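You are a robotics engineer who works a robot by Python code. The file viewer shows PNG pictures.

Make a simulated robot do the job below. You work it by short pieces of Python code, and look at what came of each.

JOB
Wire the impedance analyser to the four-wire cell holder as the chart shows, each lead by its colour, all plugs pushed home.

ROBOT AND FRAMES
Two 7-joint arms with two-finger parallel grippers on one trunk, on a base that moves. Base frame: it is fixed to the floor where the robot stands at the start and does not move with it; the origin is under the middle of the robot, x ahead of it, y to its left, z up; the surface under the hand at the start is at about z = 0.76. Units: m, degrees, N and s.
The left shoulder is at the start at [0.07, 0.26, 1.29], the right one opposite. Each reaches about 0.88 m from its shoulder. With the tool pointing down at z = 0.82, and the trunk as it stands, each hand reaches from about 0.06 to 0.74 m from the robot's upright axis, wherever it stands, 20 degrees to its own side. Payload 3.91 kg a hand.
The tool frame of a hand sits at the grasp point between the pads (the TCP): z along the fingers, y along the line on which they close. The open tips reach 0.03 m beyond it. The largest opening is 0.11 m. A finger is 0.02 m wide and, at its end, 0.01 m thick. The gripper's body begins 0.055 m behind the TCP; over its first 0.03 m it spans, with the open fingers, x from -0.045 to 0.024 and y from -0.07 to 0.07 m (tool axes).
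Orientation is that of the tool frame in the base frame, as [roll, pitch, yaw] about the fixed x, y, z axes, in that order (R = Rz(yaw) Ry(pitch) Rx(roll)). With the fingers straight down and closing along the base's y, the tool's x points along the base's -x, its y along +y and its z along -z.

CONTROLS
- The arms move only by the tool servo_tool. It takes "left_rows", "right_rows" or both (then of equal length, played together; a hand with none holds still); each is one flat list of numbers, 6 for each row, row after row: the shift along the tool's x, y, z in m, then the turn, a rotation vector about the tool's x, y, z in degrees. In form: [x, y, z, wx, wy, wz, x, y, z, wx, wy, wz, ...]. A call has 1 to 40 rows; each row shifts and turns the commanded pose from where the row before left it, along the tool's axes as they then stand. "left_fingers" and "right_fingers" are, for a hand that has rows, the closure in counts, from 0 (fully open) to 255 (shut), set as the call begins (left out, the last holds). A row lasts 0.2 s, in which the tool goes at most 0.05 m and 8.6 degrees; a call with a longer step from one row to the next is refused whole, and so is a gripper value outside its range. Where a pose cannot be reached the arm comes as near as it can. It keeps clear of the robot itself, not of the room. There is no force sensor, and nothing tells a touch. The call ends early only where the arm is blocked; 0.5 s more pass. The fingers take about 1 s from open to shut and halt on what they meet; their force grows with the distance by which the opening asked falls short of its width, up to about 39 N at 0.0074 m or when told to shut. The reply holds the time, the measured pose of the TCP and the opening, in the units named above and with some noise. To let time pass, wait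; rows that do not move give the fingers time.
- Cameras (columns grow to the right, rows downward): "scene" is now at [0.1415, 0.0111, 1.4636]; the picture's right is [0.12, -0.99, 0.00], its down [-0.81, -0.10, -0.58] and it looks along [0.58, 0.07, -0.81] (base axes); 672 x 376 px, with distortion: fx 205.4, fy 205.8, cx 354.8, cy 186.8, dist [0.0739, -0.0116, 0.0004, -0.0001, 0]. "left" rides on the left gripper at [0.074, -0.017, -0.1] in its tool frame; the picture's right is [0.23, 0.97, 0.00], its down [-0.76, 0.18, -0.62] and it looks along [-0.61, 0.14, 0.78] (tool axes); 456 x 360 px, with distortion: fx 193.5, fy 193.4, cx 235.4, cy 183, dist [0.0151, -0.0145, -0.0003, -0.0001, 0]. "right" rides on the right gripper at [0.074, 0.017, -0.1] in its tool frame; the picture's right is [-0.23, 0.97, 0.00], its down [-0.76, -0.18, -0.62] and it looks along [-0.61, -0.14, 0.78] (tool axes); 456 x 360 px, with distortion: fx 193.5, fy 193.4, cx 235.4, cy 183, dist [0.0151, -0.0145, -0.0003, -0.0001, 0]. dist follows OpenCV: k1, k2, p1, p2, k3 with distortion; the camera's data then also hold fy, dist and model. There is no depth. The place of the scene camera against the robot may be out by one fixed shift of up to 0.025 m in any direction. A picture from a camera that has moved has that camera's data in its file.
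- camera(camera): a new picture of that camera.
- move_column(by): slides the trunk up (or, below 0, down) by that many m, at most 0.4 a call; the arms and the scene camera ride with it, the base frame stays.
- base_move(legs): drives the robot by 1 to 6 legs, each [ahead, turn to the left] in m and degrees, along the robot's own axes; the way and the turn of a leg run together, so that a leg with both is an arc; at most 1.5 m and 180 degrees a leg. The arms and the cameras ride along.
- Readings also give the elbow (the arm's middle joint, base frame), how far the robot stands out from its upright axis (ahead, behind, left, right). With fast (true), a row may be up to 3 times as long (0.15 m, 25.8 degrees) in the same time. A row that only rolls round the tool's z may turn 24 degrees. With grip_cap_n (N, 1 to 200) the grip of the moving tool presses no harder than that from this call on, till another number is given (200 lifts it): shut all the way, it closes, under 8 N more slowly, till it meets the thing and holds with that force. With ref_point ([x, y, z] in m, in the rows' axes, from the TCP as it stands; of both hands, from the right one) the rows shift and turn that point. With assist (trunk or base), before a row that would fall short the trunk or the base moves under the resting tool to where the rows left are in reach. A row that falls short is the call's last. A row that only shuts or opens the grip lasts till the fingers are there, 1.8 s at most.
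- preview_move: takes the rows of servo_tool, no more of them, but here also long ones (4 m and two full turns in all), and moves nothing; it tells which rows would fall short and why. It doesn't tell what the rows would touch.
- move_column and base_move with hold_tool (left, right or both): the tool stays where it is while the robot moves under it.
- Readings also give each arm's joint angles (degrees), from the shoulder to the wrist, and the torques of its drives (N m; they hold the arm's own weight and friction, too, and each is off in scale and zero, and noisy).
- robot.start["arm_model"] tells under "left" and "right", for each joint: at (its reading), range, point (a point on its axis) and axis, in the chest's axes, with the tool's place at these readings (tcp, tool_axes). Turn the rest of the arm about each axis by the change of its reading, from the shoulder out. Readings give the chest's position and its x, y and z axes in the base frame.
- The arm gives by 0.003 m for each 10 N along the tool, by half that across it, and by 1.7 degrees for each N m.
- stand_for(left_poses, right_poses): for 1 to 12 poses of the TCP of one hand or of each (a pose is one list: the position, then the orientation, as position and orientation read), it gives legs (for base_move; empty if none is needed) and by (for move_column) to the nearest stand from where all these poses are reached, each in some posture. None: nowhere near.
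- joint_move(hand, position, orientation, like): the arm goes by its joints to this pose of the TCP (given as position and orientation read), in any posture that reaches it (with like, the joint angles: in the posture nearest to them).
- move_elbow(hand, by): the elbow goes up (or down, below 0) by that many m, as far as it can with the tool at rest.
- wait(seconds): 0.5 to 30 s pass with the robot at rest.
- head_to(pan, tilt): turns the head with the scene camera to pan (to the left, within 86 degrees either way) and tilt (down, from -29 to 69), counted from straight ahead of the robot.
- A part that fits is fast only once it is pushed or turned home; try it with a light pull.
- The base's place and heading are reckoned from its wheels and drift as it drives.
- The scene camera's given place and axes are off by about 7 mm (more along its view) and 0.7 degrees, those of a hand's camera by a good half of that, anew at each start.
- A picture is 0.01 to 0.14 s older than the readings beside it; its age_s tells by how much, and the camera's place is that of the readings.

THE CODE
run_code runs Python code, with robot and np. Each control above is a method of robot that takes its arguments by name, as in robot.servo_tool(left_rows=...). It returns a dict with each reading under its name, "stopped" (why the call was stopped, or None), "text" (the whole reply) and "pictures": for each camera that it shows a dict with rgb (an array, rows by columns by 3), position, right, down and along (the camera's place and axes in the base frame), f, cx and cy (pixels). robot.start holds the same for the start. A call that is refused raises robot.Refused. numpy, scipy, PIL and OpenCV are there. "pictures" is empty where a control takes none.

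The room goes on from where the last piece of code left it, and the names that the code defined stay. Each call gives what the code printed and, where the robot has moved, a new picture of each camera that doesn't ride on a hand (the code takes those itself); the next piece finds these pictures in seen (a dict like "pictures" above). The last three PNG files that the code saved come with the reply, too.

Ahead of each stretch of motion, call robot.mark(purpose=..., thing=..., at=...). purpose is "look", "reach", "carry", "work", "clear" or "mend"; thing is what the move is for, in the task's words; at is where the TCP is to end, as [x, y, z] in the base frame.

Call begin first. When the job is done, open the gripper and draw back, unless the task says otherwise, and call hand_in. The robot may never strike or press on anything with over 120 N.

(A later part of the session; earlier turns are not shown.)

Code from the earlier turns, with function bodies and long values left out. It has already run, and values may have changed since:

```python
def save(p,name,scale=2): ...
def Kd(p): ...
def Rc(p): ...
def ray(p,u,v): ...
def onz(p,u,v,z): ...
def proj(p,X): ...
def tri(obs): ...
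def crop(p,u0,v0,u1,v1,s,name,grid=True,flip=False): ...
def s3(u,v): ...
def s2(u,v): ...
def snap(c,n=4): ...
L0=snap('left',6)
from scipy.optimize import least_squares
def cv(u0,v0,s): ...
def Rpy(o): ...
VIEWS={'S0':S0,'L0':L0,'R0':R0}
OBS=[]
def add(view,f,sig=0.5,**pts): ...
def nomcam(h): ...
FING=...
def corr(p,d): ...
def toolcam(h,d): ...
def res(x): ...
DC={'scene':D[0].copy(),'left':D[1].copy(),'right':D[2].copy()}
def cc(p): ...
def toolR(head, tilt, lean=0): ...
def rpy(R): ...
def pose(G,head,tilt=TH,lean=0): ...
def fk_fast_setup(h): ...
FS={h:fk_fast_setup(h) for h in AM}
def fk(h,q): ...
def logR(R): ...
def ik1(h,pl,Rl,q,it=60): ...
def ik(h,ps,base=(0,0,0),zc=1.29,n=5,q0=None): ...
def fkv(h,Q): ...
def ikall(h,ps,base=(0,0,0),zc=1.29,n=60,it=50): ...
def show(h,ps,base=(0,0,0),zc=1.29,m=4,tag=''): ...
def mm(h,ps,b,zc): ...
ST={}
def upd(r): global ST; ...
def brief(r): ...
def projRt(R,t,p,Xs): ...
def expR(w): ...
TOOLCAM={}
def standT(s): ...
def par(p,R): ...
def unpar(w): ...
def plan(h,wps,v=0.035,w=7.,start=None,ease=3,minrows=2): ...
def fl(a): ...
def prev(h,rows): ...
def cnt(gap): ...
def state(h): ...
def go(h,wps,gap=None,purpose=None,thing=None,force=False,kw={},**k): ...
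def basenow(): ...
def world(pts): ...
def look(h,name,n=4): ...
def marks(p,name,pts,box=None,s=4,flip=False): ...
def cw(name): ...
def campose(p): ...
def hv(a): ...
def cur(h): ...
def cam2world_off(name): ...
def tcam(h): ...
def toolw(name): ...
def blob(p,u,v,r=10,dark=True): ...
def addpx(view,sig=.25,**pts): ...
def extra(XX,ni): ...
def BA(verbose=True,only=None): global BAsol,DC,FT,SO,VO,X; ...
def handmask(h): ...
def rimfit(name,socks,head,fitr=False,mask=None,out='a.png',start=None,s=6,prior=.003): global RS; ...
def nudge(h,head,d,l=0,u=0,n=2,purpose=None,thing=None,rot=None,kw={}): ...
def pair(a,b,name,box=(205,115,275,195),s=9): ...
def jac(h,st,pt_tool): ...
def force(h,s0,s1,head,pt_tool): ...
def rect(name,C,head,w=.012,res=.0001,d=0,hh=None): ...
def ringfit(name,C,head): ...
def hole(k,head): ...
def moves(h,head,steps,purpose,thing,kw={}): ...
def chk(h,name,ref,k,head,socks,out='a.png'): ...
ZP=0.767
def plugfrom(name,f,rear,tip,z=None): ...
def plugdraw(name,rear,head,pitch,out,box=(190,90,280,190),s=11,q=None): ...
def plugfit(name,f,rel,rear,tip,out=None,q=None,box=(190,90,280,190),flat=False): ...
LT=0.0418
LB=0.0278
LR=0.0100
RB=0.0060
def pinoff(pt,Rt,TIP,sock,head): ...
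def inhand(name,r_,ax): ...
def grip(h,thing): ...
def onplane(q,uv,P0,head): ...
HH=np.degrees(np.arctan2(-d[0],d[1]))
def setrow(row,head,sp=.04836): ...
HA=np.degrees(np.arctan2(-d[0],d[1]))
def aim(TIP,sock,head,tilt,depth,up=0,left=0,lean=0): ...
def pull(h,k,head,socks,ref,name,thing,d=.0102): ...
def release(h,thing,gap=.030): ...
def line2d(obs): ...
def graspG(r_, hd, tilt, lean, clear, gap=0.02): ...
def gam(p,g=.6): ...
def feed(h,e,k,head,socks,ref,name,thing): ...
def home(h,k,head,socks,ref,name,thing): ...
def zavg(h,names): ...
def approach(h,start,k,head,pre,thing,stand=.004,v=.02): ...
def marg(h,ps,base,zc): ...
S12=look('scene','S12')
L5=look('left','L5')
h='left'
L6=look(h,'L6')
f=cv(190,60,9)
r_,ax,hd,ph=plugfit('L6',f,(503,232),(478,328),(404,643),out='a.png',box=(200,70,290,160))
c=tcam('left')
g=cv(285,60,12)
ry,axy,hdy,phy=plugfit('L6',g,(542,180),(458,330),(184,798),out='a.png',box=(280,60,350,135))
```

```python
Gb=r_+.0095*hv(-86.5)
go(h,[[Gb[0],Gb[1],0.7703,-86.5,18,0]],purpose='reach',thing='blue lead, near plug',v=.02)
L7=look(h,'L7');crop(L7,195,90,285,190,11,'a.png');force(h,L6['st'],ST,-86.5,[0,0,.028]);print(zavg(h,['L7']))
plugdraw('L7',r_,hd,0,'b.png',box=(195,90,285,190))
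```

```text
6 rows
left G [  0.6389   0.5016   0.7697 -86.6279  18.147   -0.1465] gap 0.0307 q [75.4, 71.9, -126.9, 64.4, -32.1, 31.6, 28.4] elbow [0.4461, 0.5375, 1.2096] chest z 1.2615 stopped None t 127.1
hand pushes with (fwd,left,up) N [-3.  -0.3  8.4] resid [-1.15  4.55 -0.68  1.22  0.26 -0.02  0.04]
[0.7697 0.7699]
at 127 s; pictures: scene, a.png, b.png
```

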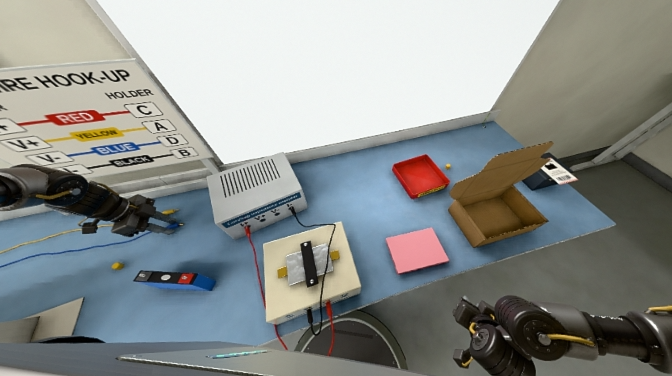

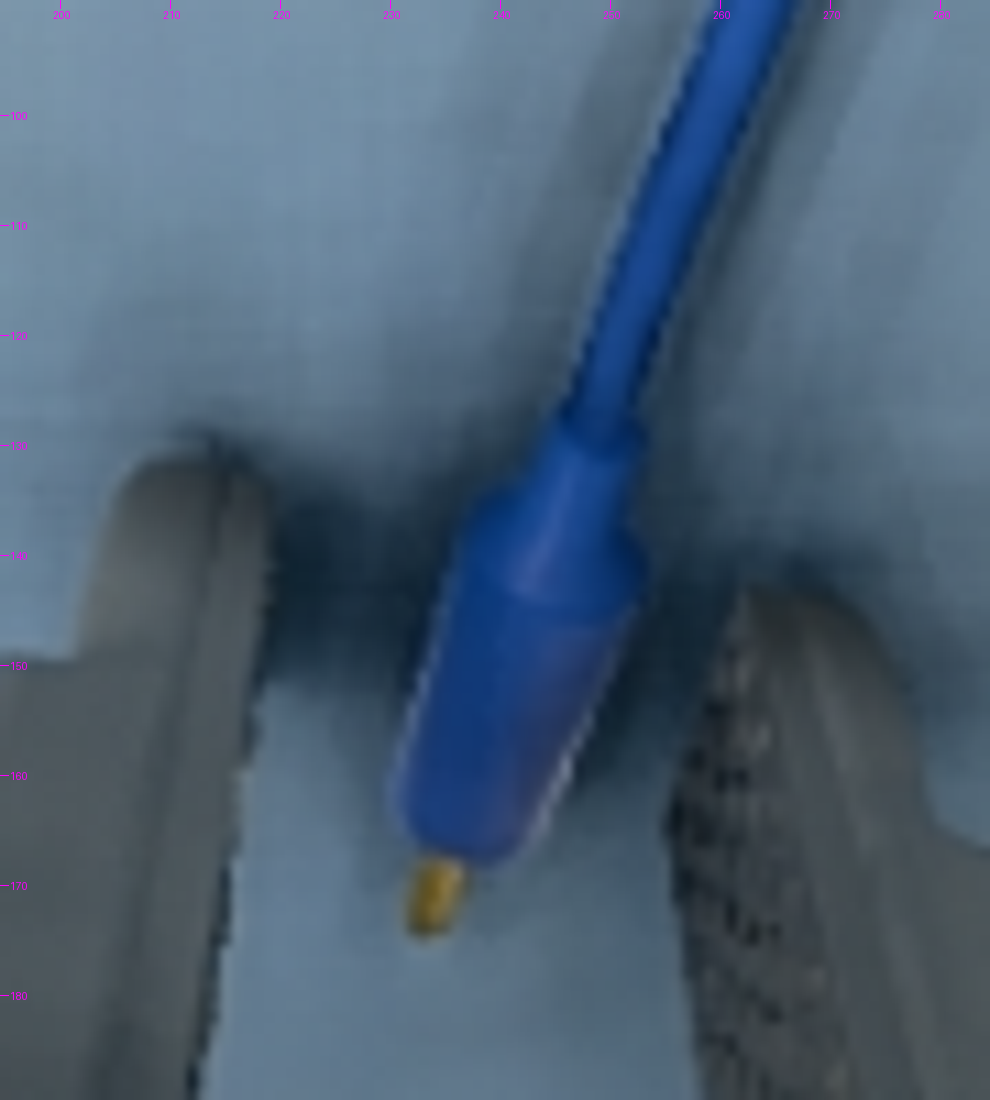

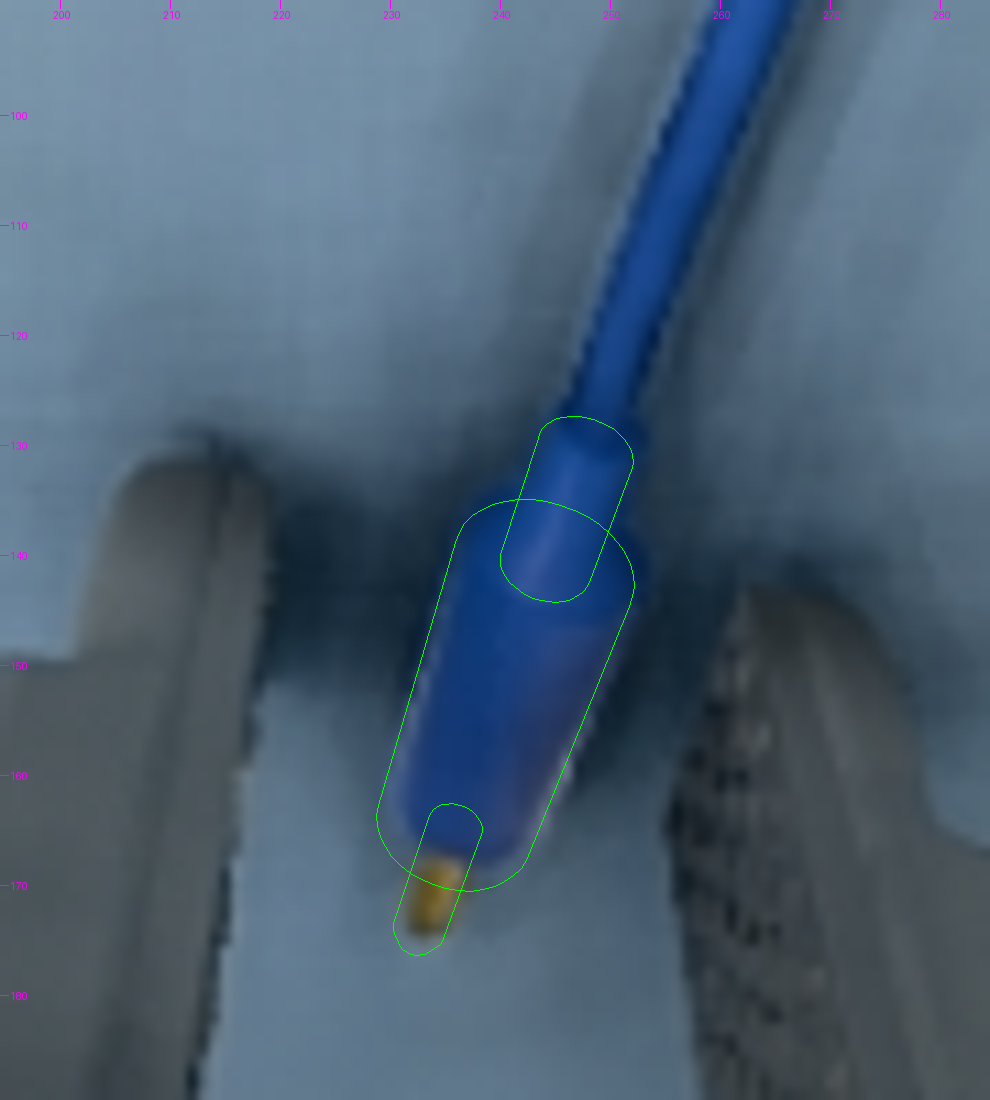

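```python
f7=cv(195,90,11)
for nm,a,b in[('rel',(503,232),(603,430)),('rear',(478,328),(551,548)),('tip',(404,643),(430,916))]:
    print(nm,tri([(cw('L6'),*f(*a)),(cw('L7'),*f7(*b))]))
r7,ax7,hd7,ph7=plugfit('L7',f7,(603,430),(551,548),(430,916),out='a.png',box=(195,90,285,190),flat=True)
inhand('L7',r7,ax7)
crop(gam(L7,.6),220,118,270,182,16,'b.png')
crop(L6,225,75,260,140,16,'c.png')
crop(L7,290,90,360,180,11,'d.png')
```

```text
rel (array([0.6406, 0.5194, 0.7626]), [0.0005249247339374593, 0.000524924733937759])
rear (array([0.6408, 0.5085, 0.7622]), [0.0002905097242584092, 0.00029050972425853064])
tip (array([0.6438, 0.4658, 0.7626]), [0.0004579830015208796, 0.0004579830015207221])
rear [0.6403 0.5133 0.767 ] heading -86.4 pitch -0.0 res [-0.4 -0.1  0.6 -0.  -0.2  0.2]
TIP [-0.0279  0.0022  0.0359] REAR [0.0118 0.0021 0.0229] level tilt 18.1
at 127 s; pictures: b.png, c.png, d.png
```

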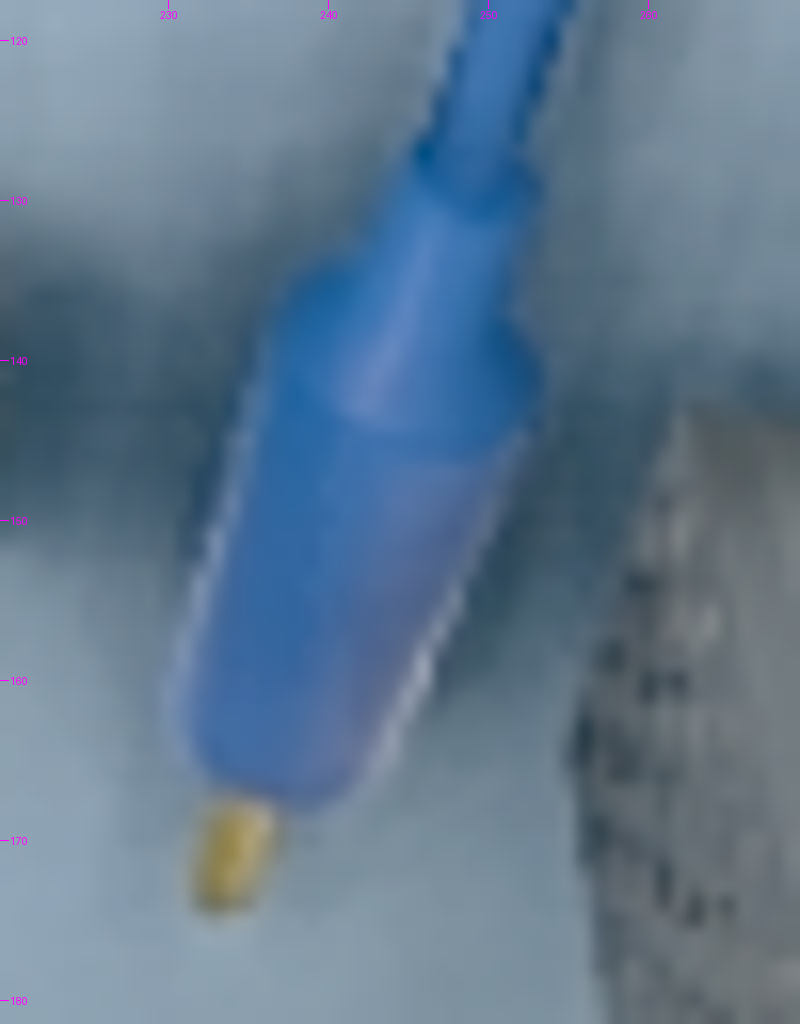

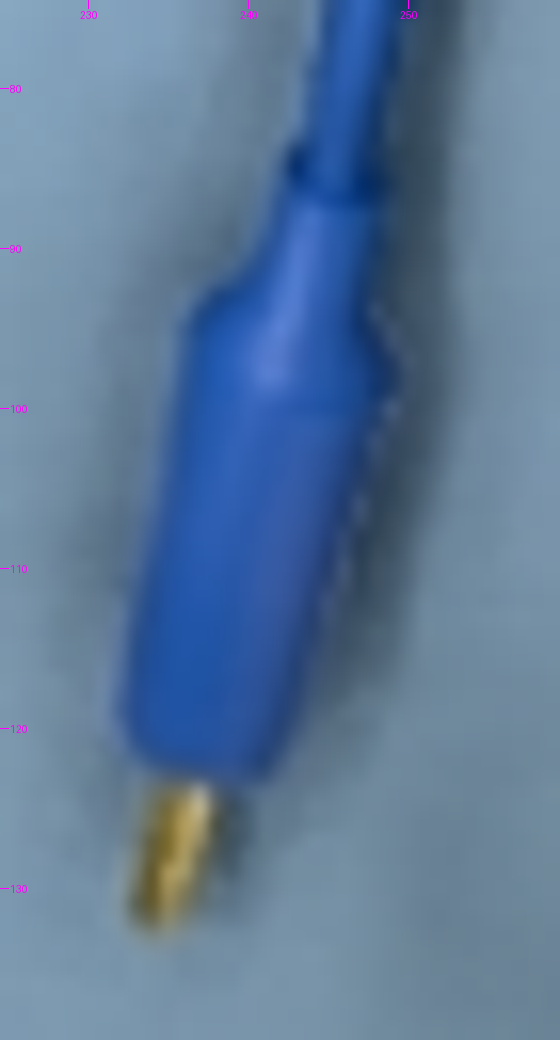

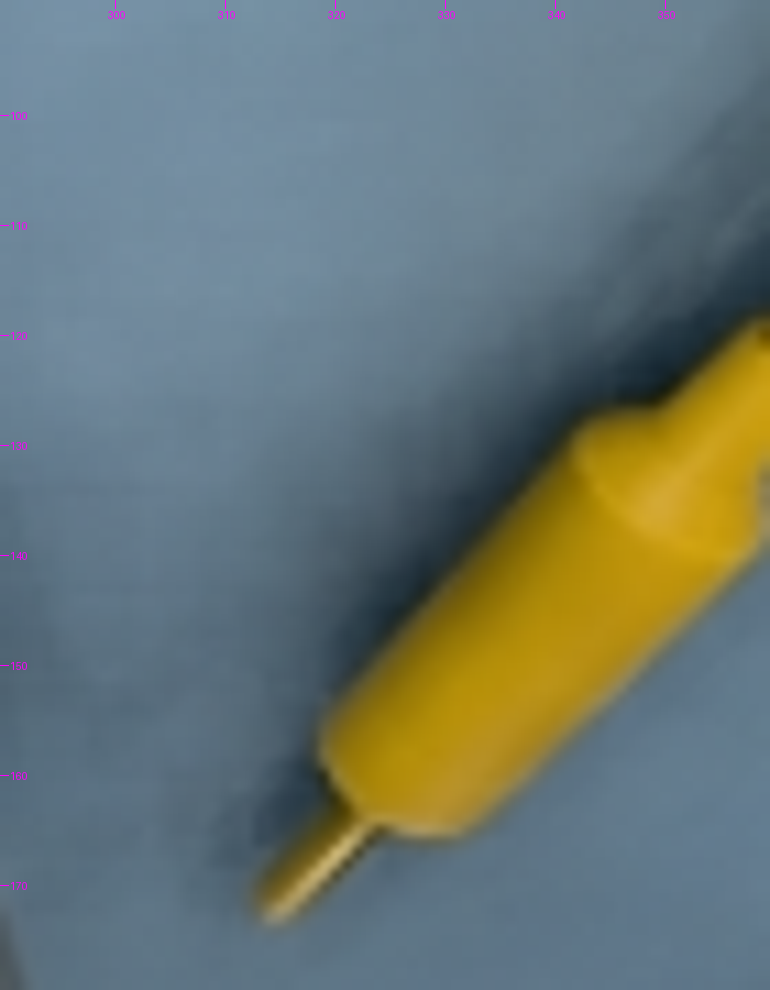

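```python
crop(L7,300,105,380,180,13,'a.png');save(gam(L7,.8),'b.png',3)
print([np.round(VIEWS[k]['sd'],4) for k in('L5','L6','L7')])
# more pose samples at rest
ps=[cur(h) for i in range(20)];W=np.array([par(*p) for p in ps]);print(W.mean(0).round(4),W.std(0).round(4));print(par(*campose(L7)).round(4))
```

```text
[array([0., 0., 0.]), array([0., 0., 0.]), array([0., 0., 0.])]
[  0.6389   0.5016   0.7697 -86.6279  18.147   -0.1465] [0. 0. 0. 0. 0. 0.]
[  0.6389   0.5016   0.7697 -86.6279  18.147   -0.1465]
at 127 s; pictures: a.png, b.png
```

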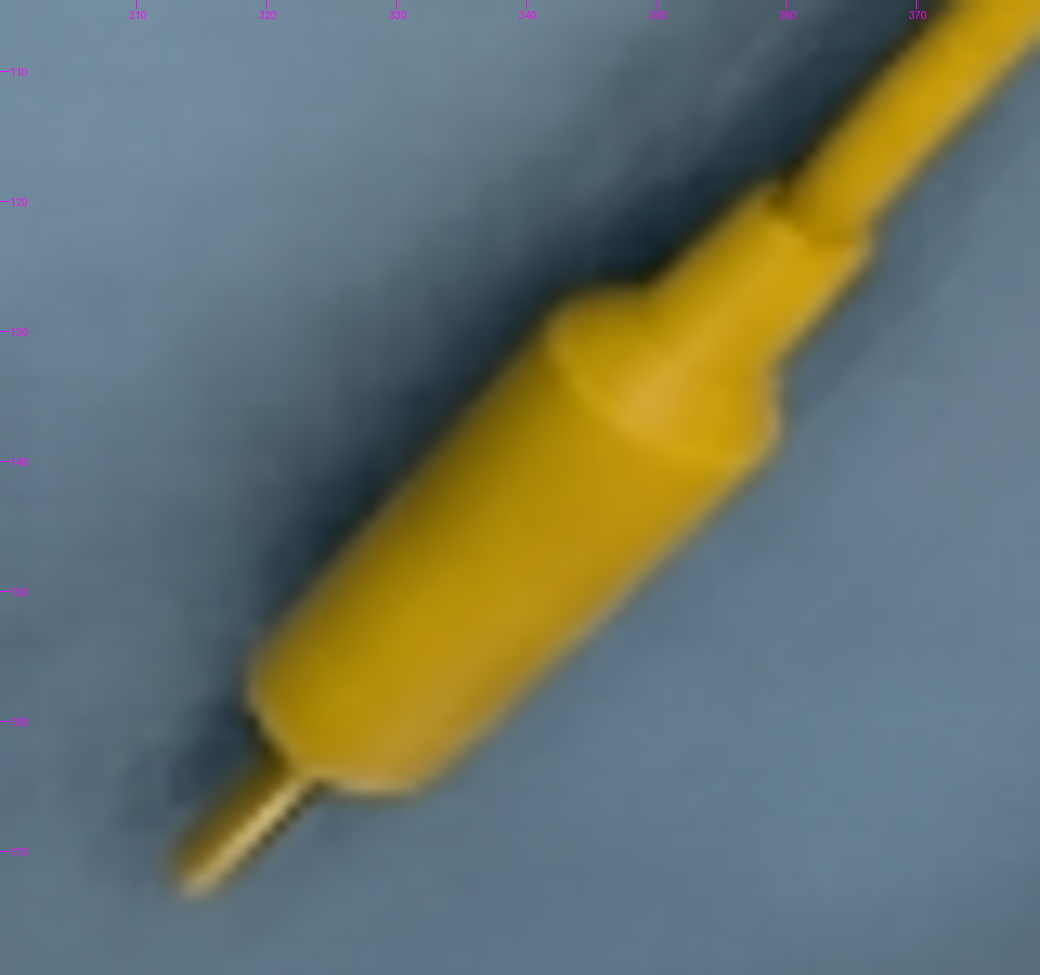

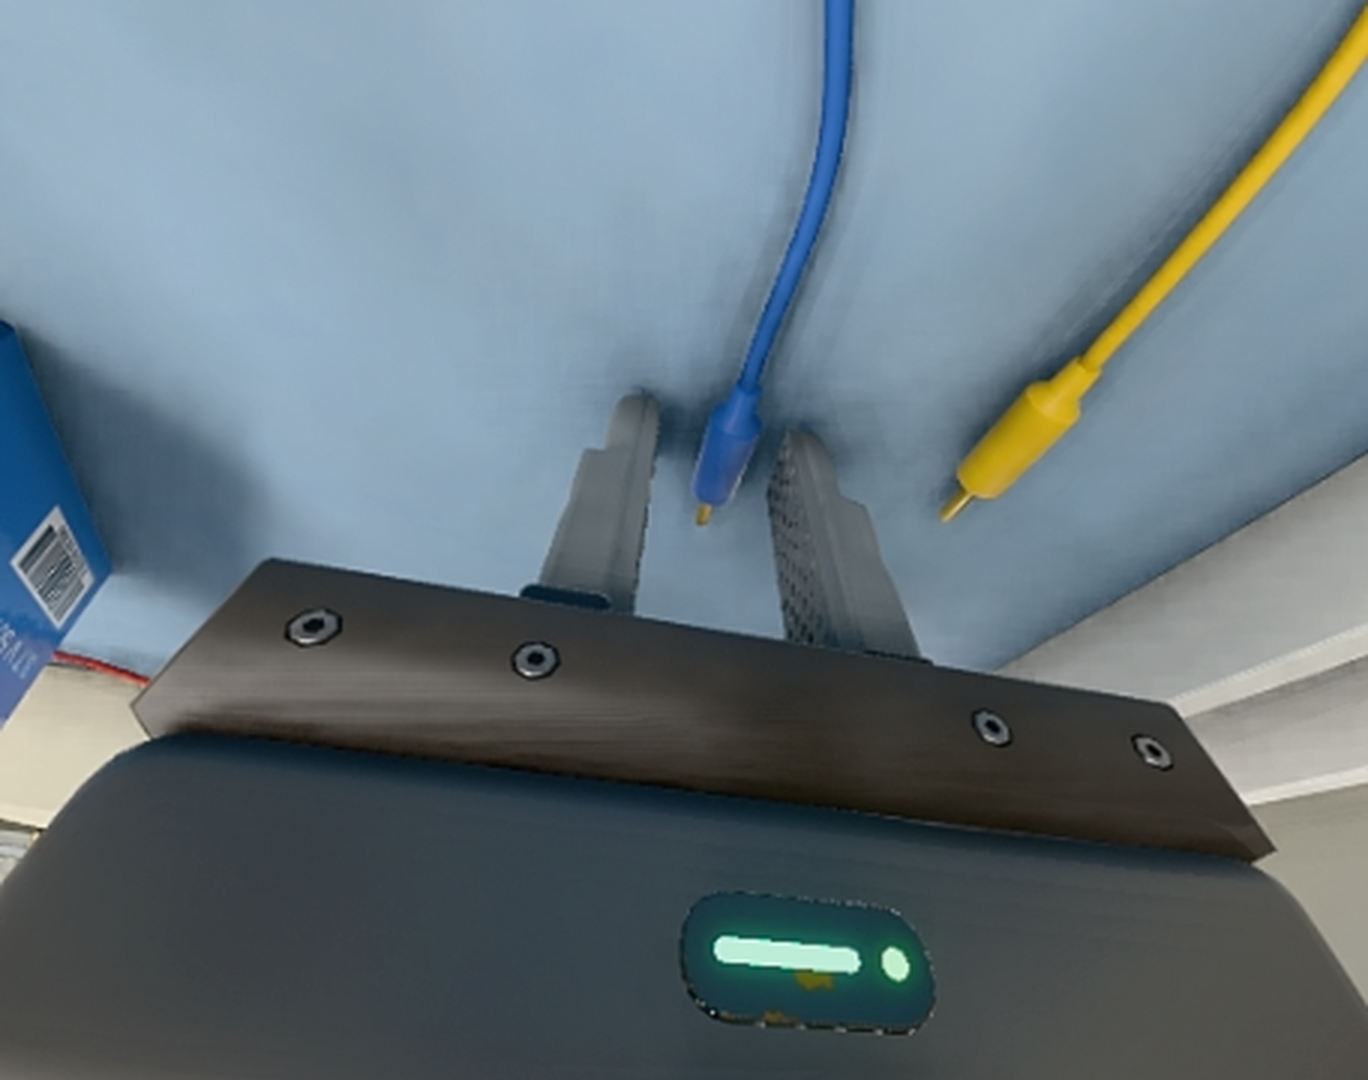

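```python
crop(L6,35,120,85,180,14,'a.png');crop(L7,0,160,50,220,14,'b.png');crop(L5,195,0,420,150,6,'c.png')
print([o[1:3] for o in OBS if o[1] in('vent',)]);print([(o[0],o[1]) for o in OBS if o[0] in('L0','L1')])
```

```text
[('vent', array([292.  , 166.25])), ('vent', array([235.1, 152.9])), ('vent', array([432.1, 172.3])), ('vent', array([281.1667, 200.6667])), ('vent', array([100.1, 145.9])), ('vent', array([372.7222, 168.6111]))]
[('L0', 'Im'), ('L0', 'Vm'), ('L0', 'Vp'), ('L0', 'Ip'), ('L0', 'llb'), ('L0', 'llt'), ('L0', 'lrb'), ('L0', 'lrt'), ('L0', 'vent'), ('L0', 'cap'), ('L0', 'disc'), ('L0', 'tr'), ('L0', 'tb'), ('L0', 'stand'), ('L0', 'bc'), ('L0', 'b1'), ('L0', 'b2'), ('L0', 'b3'), ('L1', 'Im'), ('L1', 'Vm'), ('L1', 'Vp'), ('L1', 'Ip'), ('L1', 'llb'), ('L1', 'llt'), ('L1', 'lrb'), ('L1', 'vent'), ('L1', 'hbl'), ('L1', 'disc'), ('L1', 'tr'), ('L1', 'tb'), ('L1', 'b1'), ('L1', 'b2'), ('L1', 'b3'), ('L1', 'cap'), ('L1', 'stand'), ('L1', 'bc')]
at 127 s; pictures: a.png, b.png, c.png
```

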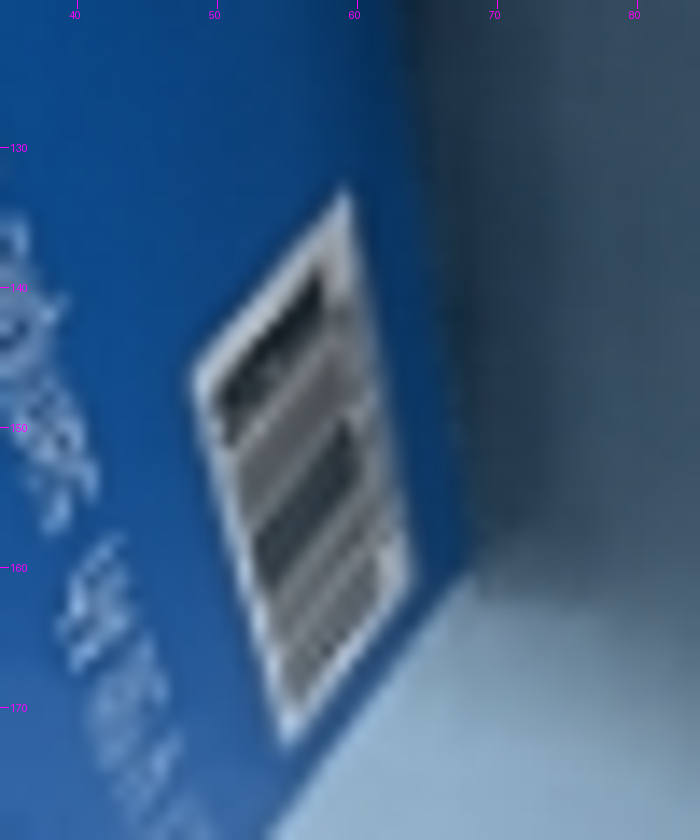

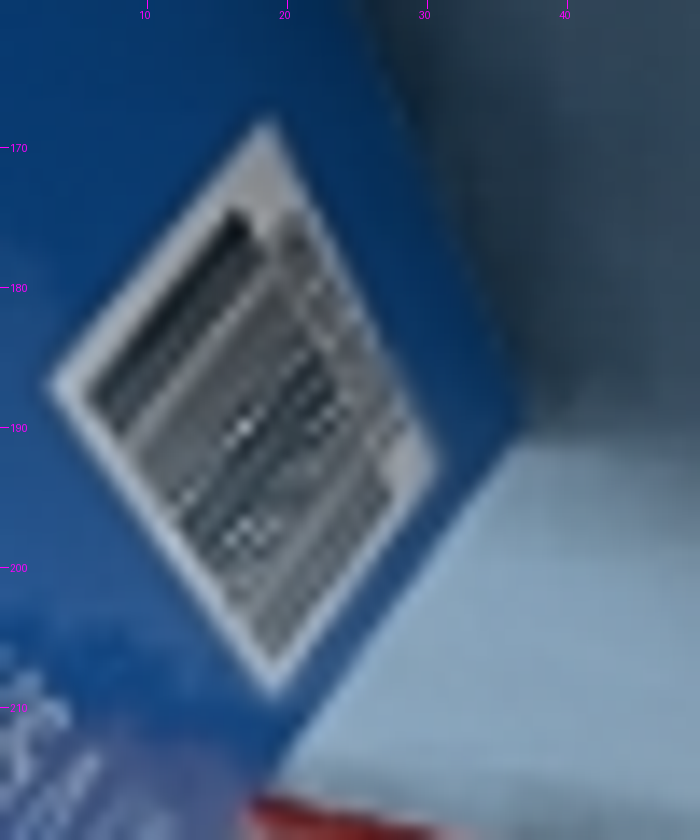

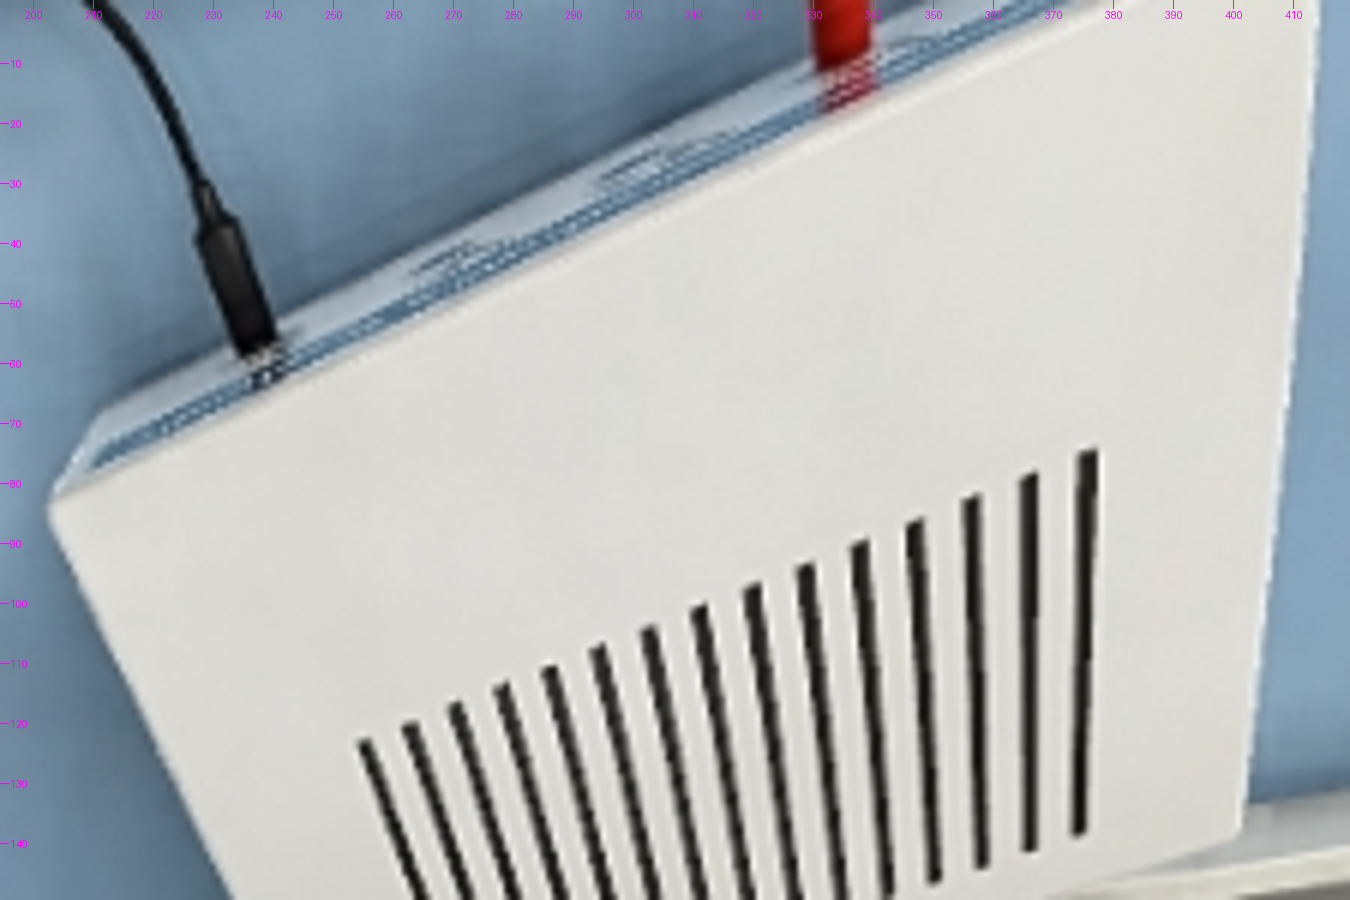

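```python
y7=cv(300,105,13);k6=cv(35,120,14);k7=cv(0,160,14)
LO=[('L5','bt',(443.7,56.8),.5),('L5','yt',(443.0,91.8),.5),
 ('L6','bl',f(503,232),.4),('L6','br',f(478,328),.5),('L6','bt',f(404,643),.3),
 ('L6','yl',g(542,180),.4),('L6','yr',g(458,330),.5),('L6','yt',g(184,798),.3),
 ('L7','bl',f7(603,430),.4),('L7','br',f7(553,546),.5),('L7','bt',f7(430,916),.3),
 ('L7','yl',y7(818,212),.4),('L7','yr',y7(662,377),.4),('L7','yt',y7(196,872),.3)]
for i,(a,b) in enumerate([((347,182),(267,115)),((188,372),(44,383)),((286,752),(273,700)),((415,578),(441,465))]):
    LO+=[('L6','k%d'%i,k6(*a),.35),('L7','k%d'%i,k7(*b),.35)]
LO+=[('L6','k4',k6(476,566),.7),('L7','k4',k7(532,422),.7)]
def lfit(zsig=.0008,verbose=True):
    vs=['L5','L6','L7'];K0=np.array([tri([(cw(v),*uv) for v,n,uv,s in LO if n=='k%d'%i])[0] for i in range(5)])
    t,R=TOOLCAM['left'];F=[(s,.11,uv) for s,uv in FING['left']]+[((1,-1),.032,f(270,663)),((1,1),.032,f(655,748)),((-1,1),.032,f(587,942))]
    def res(x):
        D=x[:6];V=x[6:24].reshape(3,6);z=x[24];P={}
        for c,o in(('b',25),('y',28)):
            r=np.r_[x[o:o+2],z];a=hv(x[o+2]*100);P[c+'r']=r;P[c+'l']=r-x[31]*a;P[c+'t']=r+x[32]*a
        for i in range(5):P['k%d'%i]=x[33+3*i:36+3*i]
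        out=[]
        for v,n,uv,s in LO:
            p=VIEWS[v];j=vs.index(v);Rv=Rc(p);out+=list((projRt(expR(V[j,3:])@Rv@expR(D[3:]),p['position']+Rv@D[:3]+V[j,:3],p,P[n][None])[0]-uv)/s)
        out+=list((projRt(R@expR(D[3:]),t+R@D[:3],L0,np.array([[sx*FT[0],sy*g_/2,FT[1]] for (sx,sy),g_,uv in F]))-np.array([f_[2] for f_ in F])).ravel()/.7)
        return np.r_[out,(D-DC['left'])/np.array([.002]*3+[.003]*3),(V/np.array([.0006]*3+[.0015]*3)).ravel(),(z-.767)/zsig,(x[31]-.01)/.0003,(x[32]-.0419)/.0002,(P['k4'][2]-.7615)/.002]
    x0=np.r_[DC['left'],np.zeros(18),.767,r_[:2],-.865,ry[:2],-.873,.01,.0419,K0.ravel()]
    s=least_squares(res,x0,x_scale=.001);C=np.linalg.inv(s.jac.T@s.jac);x=s.x
    print('DC',x[:6].round(4),'sd',np.sqrt(np.diag(C))[:6].round(4),'z',x[24].round(4),np.sqrt(C[24,24]).round(4),'cost',(2*s.cost).round(1));print('V',x[6:24].reshape(3,6).round(4),'plugs',x[25:33].round(4),'k4',x[-3:])
    if verbose:print(s.fun[:2*len(LO)+14].round(1))
    return x
x1=lfit();x2=lfit(.01,False)
```

```text
DC [-0.0017  0.0044  0.0003 -0.004  -0.0051  0.0009] sd [0.0004 0.0004 0.0006 0.0025 0.0022 0.002 ] z 0.7666 0.0006 cost 27.4
V [[-0.0002  0.0003  0.0002  0.0014  0.0005  0.0008]
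 [ 0.0002  0.0002 -0.0005  0.0004  0.0002  0.    ]
 [ 0.     -0.0005  0.0005 -0.0004 -0.0002  0.0001]] plugs [ 0.6407  0.5119 -0.8634  0.7037  0.5396 -0.8658  0.0103  0.0421] k4 [0.4252 0.3395 0.7617]
[ 0.6 -0.   0.2 -0.2  0.3 -0.4  0.6  0.   0.4  0.8 -0.2  0.6 -0.3 -0.3
 -0.3 -1.2 -0.8 -1.   0.8  0.3 -0.7  1.  -0.2  1.2  0.   0.7  0.9 -1.6
  0.3  0.3 -0.3 -0.2 -0.  -0.   0.   0.  -0.1 -0.1  0.1  0.1 -0.3 -0.2
  0.2  0.2 -0.2 -0.1  0.2  0.  -0.3  0.4 -0.1 -1.6 -0.7 -0.3  0.1  0.8
  0.2  0.5  0.   0.1  0.2 -0.1]
DC [-0.0016  0.0043  0.0005 -0.0039 -0.0056  0.0007] sd [0.0004 0.0004 0.0006 0.0025 0.0023 0.002 ] z 0.7661 0.0009 cost 26.8
V [[-0.0002  0.0003  0.0002  0.0012  0.0004  0.0007]
 [ 0.0002  0.0002 -0.0005  0.0005  0.0002 -0.    ]
 [ 0.     -0.0005  0.0003 -0.0002 -0.0001  0.0001]] plugs [ 0.6407  0.5116 -0.8636  0.7039  0.5393 -0.8663  0.0103  0.0421] k4 [0.4252 0.3395 0.7616]
at 127 s; pictures: none, as the robot has not moved
```

```python
DC['left']=x1[:6].copy()
for j,v in enumerate(['L5','L6','L7']): VO[v]=x1[6+6*j:12+6*j].copy()
p,R=cur(h);w=hv(-86.5+90)*.0012+np.array([0,0,-.0005])-hv(-86.5)*.0007
robot.mark(purpose='reach',thing='blue lead, near plug',at=fl(p+w))
upd(robot.servo_tool(left_rows=fl([np.r_[R.T@w,0,0,0],np.zeros(6)]),left_fingers=255));state(h)
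L8=look(h,'L8');crop(gam(L8,.7),195,90,285,190,11,'a.png');print(zavg(h,['L7','L8']));force(h,L7['st'],ST,-86.5,[0,0,.028])
```

```text
left G [  0.6404   0.5027   0.7699 -86.5126  18.1821  -0.1022] gap 0.0106 q [75.3, 71.7, -126.9, 63.8, -32.0, 31.9, 28.3] elbow [0.4486, 0.5375, 1.207] chest z 1.2615 stopped None t 127.6
[0.7697 0.7699 0.7699 0.7701]
hand pushes with (fwd,left,up) N [ 0.2 -0.2 -1.6] resid [ 0.07 -0.3  -0.19 -0.14  0.    0.02 -0.11]
at 128 s; pictures: scene, a.png
```

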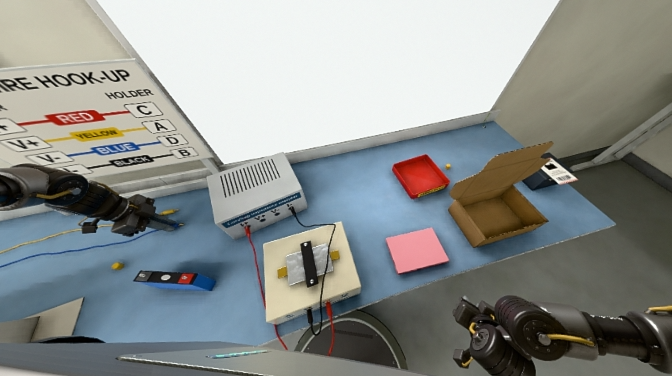

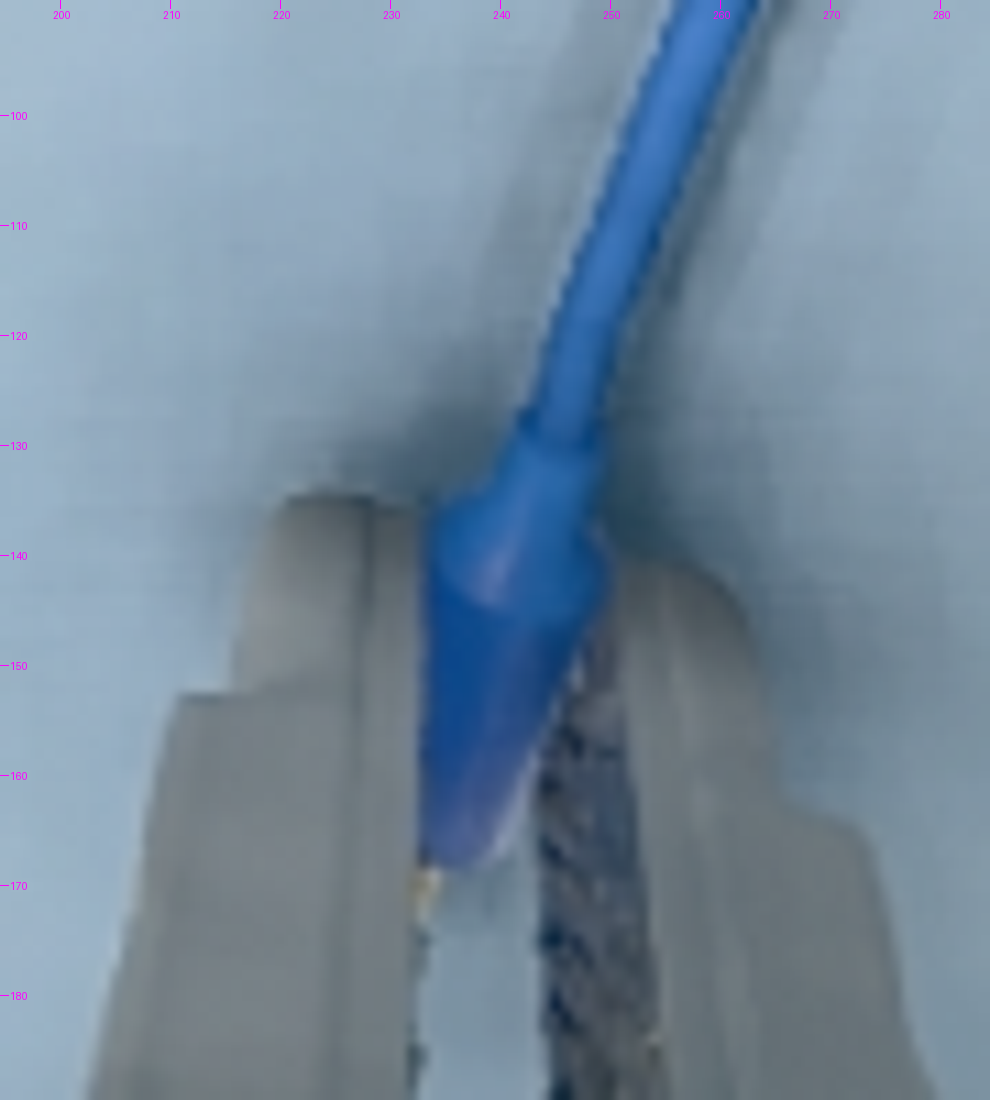

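```python
ZTAB=.7606;ZP=.7666
r7,ax7,hd7,ph7=plugfit('L7',f7,(603,430),(553,546),(430,916),flat=True);inhand('L7',r7,ax7)
r8,ax8,hd8,ph8=plugfit('L8',f7,(560,432),(513,549),(403,919),out='a.png',box=(195,90,285,190),flat=True);TIP,REAR,THL=inhand('L8',r8,ax8)
crop(S12,0,170,260,340,5,'b.png')
print(ST)
```

```text
rear [0.6407 0.512  0.7666] heading -86.4 pitch -0.0 res [-0.3 -0.1  0.5  0.1 -0.1  0.1]
TIP [-0.0284  0.0025  0.0371] REAR [0.0113 0.0024 0.0241] level tilt 18.2
rear [0.6397 0.5128 0.7666] heading -85.8 pitch -0.0 res [-0.4 -0.1  0.5  0.  -0.1  0. ]
TIP [-0.0291  0.0005  0.037 ] REAR [ 0.0106 -0.0001  0.0239] level tilt 18.2
{'stopped': None, 'text': "clock: 127.6\nleft_position: [0.6406, 0.5094, 0.7929]\nleft_orientation: [-179.9, 18.1, 93.5]\nleft_finger_gap: 0.0106\nleft_joint angles: [75.3, 71.7, -126.9, 63.8, -32.0, 31.9, 28.3]\nleft_joint torques: [18.8, 5.63, 6.44, -4.65, 0.12, 0.45, -0.04]\nleft_elbow: [0.4486, 0.5375, 1.207]\nright_position: [0.1844, -0.3622, 0.7775]\nright_orientation: [179.8, 34.8, 134.4]\nright_finger_gap: 0.0238\nright_joint angles: [37.6, 51.6, -104.8, 131.4, -47.5, -95.5, 168.9]\nright_joint torques: [7.82, 7.36, 0.95, 5.36, -0.08, -0.55, 0.22]\nright_elbow: [0.0676, -0.546, 1.051]\nleft joints allow a turn about the tool's z of: [210.0, -160.0]\ntrunk travel left (down, up): [-0.775, 0.165]\nrobot x, y, heading: [0.0473, 0.0351, -20.3]\nstands out: [0.446, 0.284, 0.767, 0.61]\nchest position: [0.0468, 0.0334, 1.2615]\nchest axes: [[0.938, -0.3467, -0.0003], [0.3467, 0.938, -0.0001], [0.0003, 0.0, 1.0]]\nhead pan, tilt: [6.8, 54.5]", 'clock': 127.6, 'left_position': [0.6406, 0.5094, 0.7929], 'left_orientation': [-179.9, 18.1, 93.5], 'left_finger_gap': 0.0106, 'left_joint angles': [75.3, 71.7, -126.9, 63.8, -32.0, 31.9, 28.3],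 'left_joint torques': [18.8, 5.63, 6.44, -4.65, 0.12, 0.45, -0.04], 'left_elbow': [0.4486, 0.5375, 1.207], 'right_position': [0.1844, -0.3622, 0.7775], 'right_orientation': [179.8, 34.8, 134.4], 'right_finger_gap': 0.0238, 'right_joint angles': [37.6, 51.6, -104.8, 131.4, -47.5, -95.5, 168.9], 'right_joint torques': [7.82, 7.36, 0.95, 5.36, -0.08, -0.55, 0.22], 'right_elbow': [0.0676, -0.546, 1.051], "left joints allow a turn about the tool's z of": [210.0, -160.0], 'trunk travel left (down, up)': [-0.775, 0.165], 'robot x, y, heading': [0.0473, 0.0351, -20.3], 'stands out': [0.446, 0.284, 0.767, 0.61], 'chest position': [0.0468, 0.0334, 1.2615], 'chest axes': [[0.938, -0.3467, -0.0003], [0.3467, 0.938, -0.0001], [0.0003, 0.0, 1.0]], 'head pan, tilt': [6.8, 54.5]}
at 128 s; pictures: a.png, b.png
```

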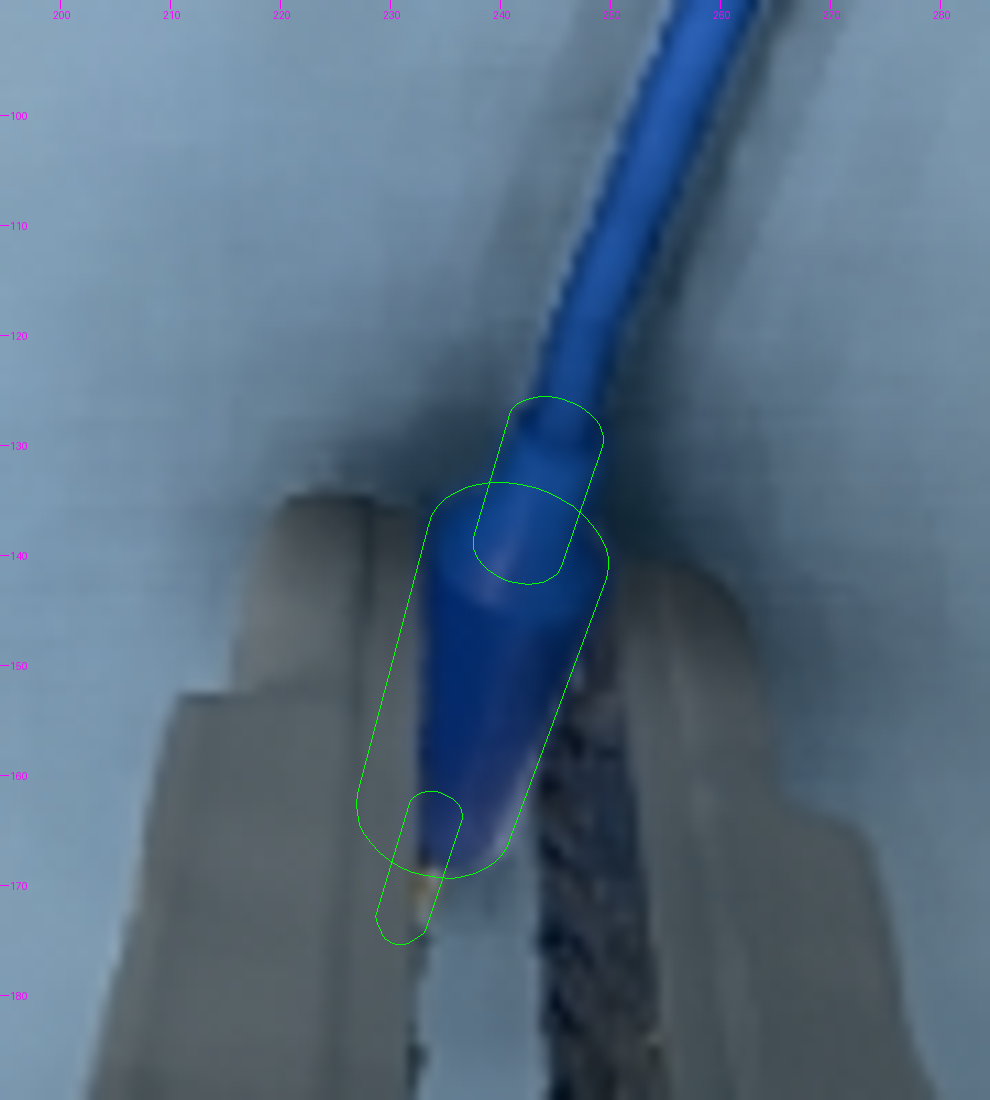

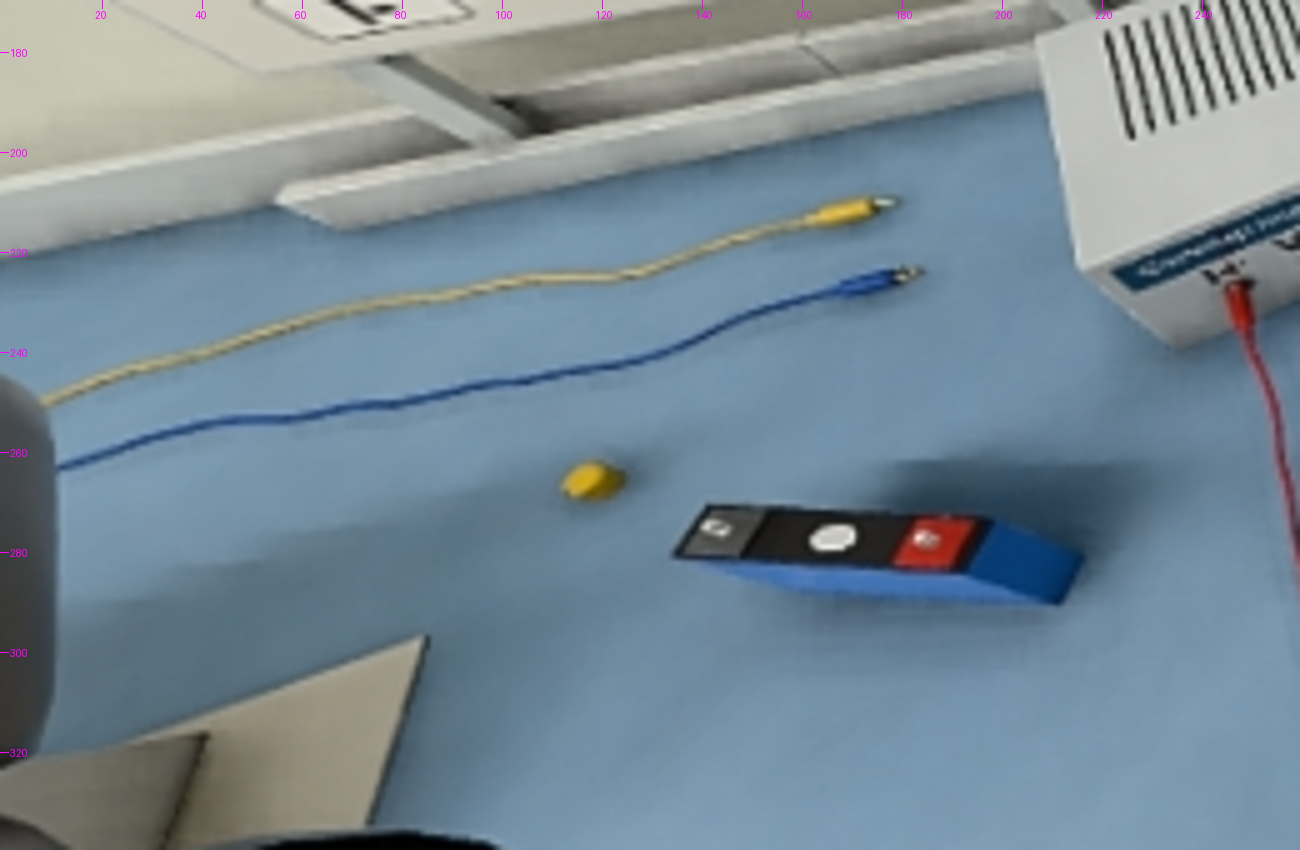

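```python
TIP[1]=.0002
b,zc=basenow();bb=(b[0]-.095*np.cos(np.radians(b[2])),b[1]-.095*np.sin(np.radians(b[2])),b[2]);print(b,bb)
wV=aim(TIP,hole('Vm',HA),HA,THL,0.0);wD=aim(np.array([-.030,0,.039]),hole('D',HH),HH,20,0);print(wV,wD)
for z in(1.30,1.35,1.40):
  for B_ in(b,bb):
    print(z,np.round(B_,3))
    for nm,w in[('carry',[.62,.11,.97,-5,18]),('carry2',[.53,.14,.97,-5,18]),('Vm',wV),('far',[.59,.56,.77,80,20]),('far2',[.59,.62,.77,85,20]),('D',wD)]:
        print('   ',nm,marg(h,pose(w[:3],w[3],w[4]),B_,z))
```

```text
(0.0468, 0.0334, np.float64(-20.285129354645388)) (np.float64(-0.04230799999338498), np.float64(0.06633576076514561), np.float64(-20.285129354645388))
[ 0.5536  0.1431  0.8088 15.5888 18.1811  0.    ] [ 0.2536 -0.0282  0.8093  4.4538 20.      0.    ]
1.3 [  0.047   0.033 -20.285]
    carry ([114, 25, -143, 120, -47, -17, -170], 2, [0.56, 0.27, 1.42])
    carry2 ([111, 26, -139, 139, -57, -30, -152], 5, [0.57, 0.27, 1.41])
    Vm ([76, 31, -120, 112, -68, -41, -152], 15, [0.57, 0.3, 1.2])
    far ([1, 27, 43, 80, -50, -88, 105], 27, [0.3, 0.42, 0.97])
    far2 ([1, 31, 44, 72, -38, -84, 96], 31, [0.3, 0.44, 0.99])
    D None
1.3 [ -0.042   0.066 -20.285]
    carry ([89, 34, -98, 94, -76, -19, 165], 7, [0.49, 0.34, 1.29])
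    carry2 ([114, 25, -143, 120, -47, -17, -169], 2, [0.47, 0.3, 1.42])
    Vm ([14, 11, -17, 98, 4, -97, 48], 18, [0.25, 0.31, 0.95])
    far ([15, 37, 20, 61, -52, -79, 122], 31, [0.29, 0.47, 1.02])
    far2 ([25, 26, 30, 51, 44, -74, 24], 40, [0.33, 0.4, 1.01])
    D ([16, 7, -73, 113, -6, -113, 103], 2, [0.23, 0.26, 0.94])
1.35 [  0.047   0.033 -20.285]
    carry ([15, 7, -9, 117, 5, -114, 19], 0, [0.34, 0.25, 1.0])
    carry2 ([95, 32, -126, 134, -70, -36, -155], 10, [0.58, 0.31, 1.36])
    Vm ([0, 17, -21, 107, 1, -91, 57], 23, [0.26, 0.34, 0.98])
    far ([-2, 28, 33, 74, -31, -78, 97], 36, [0.29, 0.43, 1.02])
    far2 ([15, 21, 46, 60, 42, -69, 14], 42, [0.36, 0.36, 1.02])
    D ([18, 9, -95, 111, -1, -110, 119], 5, [0.32, 0.24, 0.99])
1.35 [ -0.042   0.066 -20.285]
    carry ([83, 33, -100, 90, -71, -23, 161], 10, [0.49, 0.34, 1.31])
    carry2 ([108, 23, -146, 116, -42, -22, -171], 0, [0.48, 0.29, 1.43])
    Vm ([18, 13, -11, 86, -55, -86, 100], 28, [0.27, 0.31, 1.01])
    far ([23, 20, 29, 52, 40, -69, 27], 42, [0.32, 0.36, 1.04])
    far2 ([19, 32, 25, 46, 0, -71, 71], 43, [0.31, 0.44, 1.06])
    D ([21, 9, -85, 105, 10, -104, 99], 10, [0.25, 0.27, 1.0])
1.4 [  0.047   0.033 -20.285]
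    carry ([11, 8, -10, 112, 8, -105, 18], 9, [0.32, 0.26, 1.04])
    carry2 ([88, 32, -129, 127, -63, -41, -162], 9, [0.58, 0.31, 1.37])
    Vm ([7, 23, -24, 95, -49, -80, 110], 35, [0.32, 0.35, 1.05])
    far ([-1, 32, 22, 62, -28, -67, 103], 48, [0.3, 0.44, 1.09])
    far2 ([4, 32, 31, 52, -14, -65, 84], 49, [0.32, 0.44, 1.09])
    D ([18, 9, -97, 102, -3, -101, 123], 14, [0.32, 0.24, 1.04])
1.4 [ -0.042   0.066 -20.285]
    carry ([24, 5, -8, 92, 6, -99, 16], 16, [0.29, 0.25, 1.07])
    carry2 ([11, 8, -11, 112, 8, -105, 18], 9, [0.23, 0.29, 1.04])
    Vm ([20, 19, -27, 78, -42, -75, 101], 40, [0.29, 0.34, 1.07])
    far ([19, 28, 17, 43, 0, -65, 74], 40, [0.3, 0.41, 1.1])
    far2 ([28, 34, 17, 20, -1, -54, 74], 18, [0.35, 0.43, 1.14])
    D ([19, 9, -86, 96, 9, -95, 100], 19, [0.24, 0.27, 1.04])
at 128 s; pictures: none, as the robot has not moved
```

```python
def emul(wps,dz,db=0):
    b,zc=basenow();d=hv(b[2])*db;return [np.r_[np.array(w[:3])-d-[0,0,dz],w[3:]] for w in wps]
wS=aim(TIP,hole('Vm',HA),HA,THL,-.015)
for dz in(.14,.16):
  for path in ([[.625,.38,.95,-70,18,0],[.60,.22,.95,-30,18,0],[.535,.14,.90,8,18,0],wS,aim(TIP,hole('Vm',HA),HA,THL,.025)],
             [[.60,.38,.94,-60,18,0],[.55,.22,.93,-15,18,0],[.525,.14,.87,12,18,0],wS,aim(TIP,hole('Vm',HA),HA,THL,.025)]):
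    rows,Q=plan(h,emul(path,dz),v=.035,w=7);print(dz,len(rows),prev(h,rows))
print(FS[h][7])
```

```text
0.14 21 left hand would fall short: row 15, 16 (row 15: joint 5, 7 at its end (1 is at the shoulder); short by 0.012 m and 4.0 degrees; another posture of the arm reaches the last pose; with assist the robot looks for a place from which the rows are in reach)
0.14 20 left hand would fall short: row 14, 15, 16 (row 14: joint 5, 7 at its end (1 is at the shoulder); short by 0.005 m and 1.0 degrees; another posture of the arm reaches the last pose; with assist the robot looks for a place from which the rows are in reach)
0.16 21 left hand would fall short: row 16 (row 16: joint 5, 7 at its end (1 is at the shoulder); short by 0.022 m and 7.0 degrees; another posture of the arm reaches the last pose; with assist the robot looks for a place from which the rows are in reach)
0.16 20 left hand would fall short: row 15 (row 15: joint 5, 7 at its end (1 is at the shoulder); short by 0.014 m and 3.0 degrees; another posture of the arm reaches the last pose; with assist the robot looks for a place from which the rows are in reach)
[[ -66.  170.]
 [ -23.  147.]
 [-147.  147.]
 [   2.  144.]
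 [ -84.   84.]
 [-115.  115.]
 [-172.  172.]]
at 128 s; pictures: scene
```

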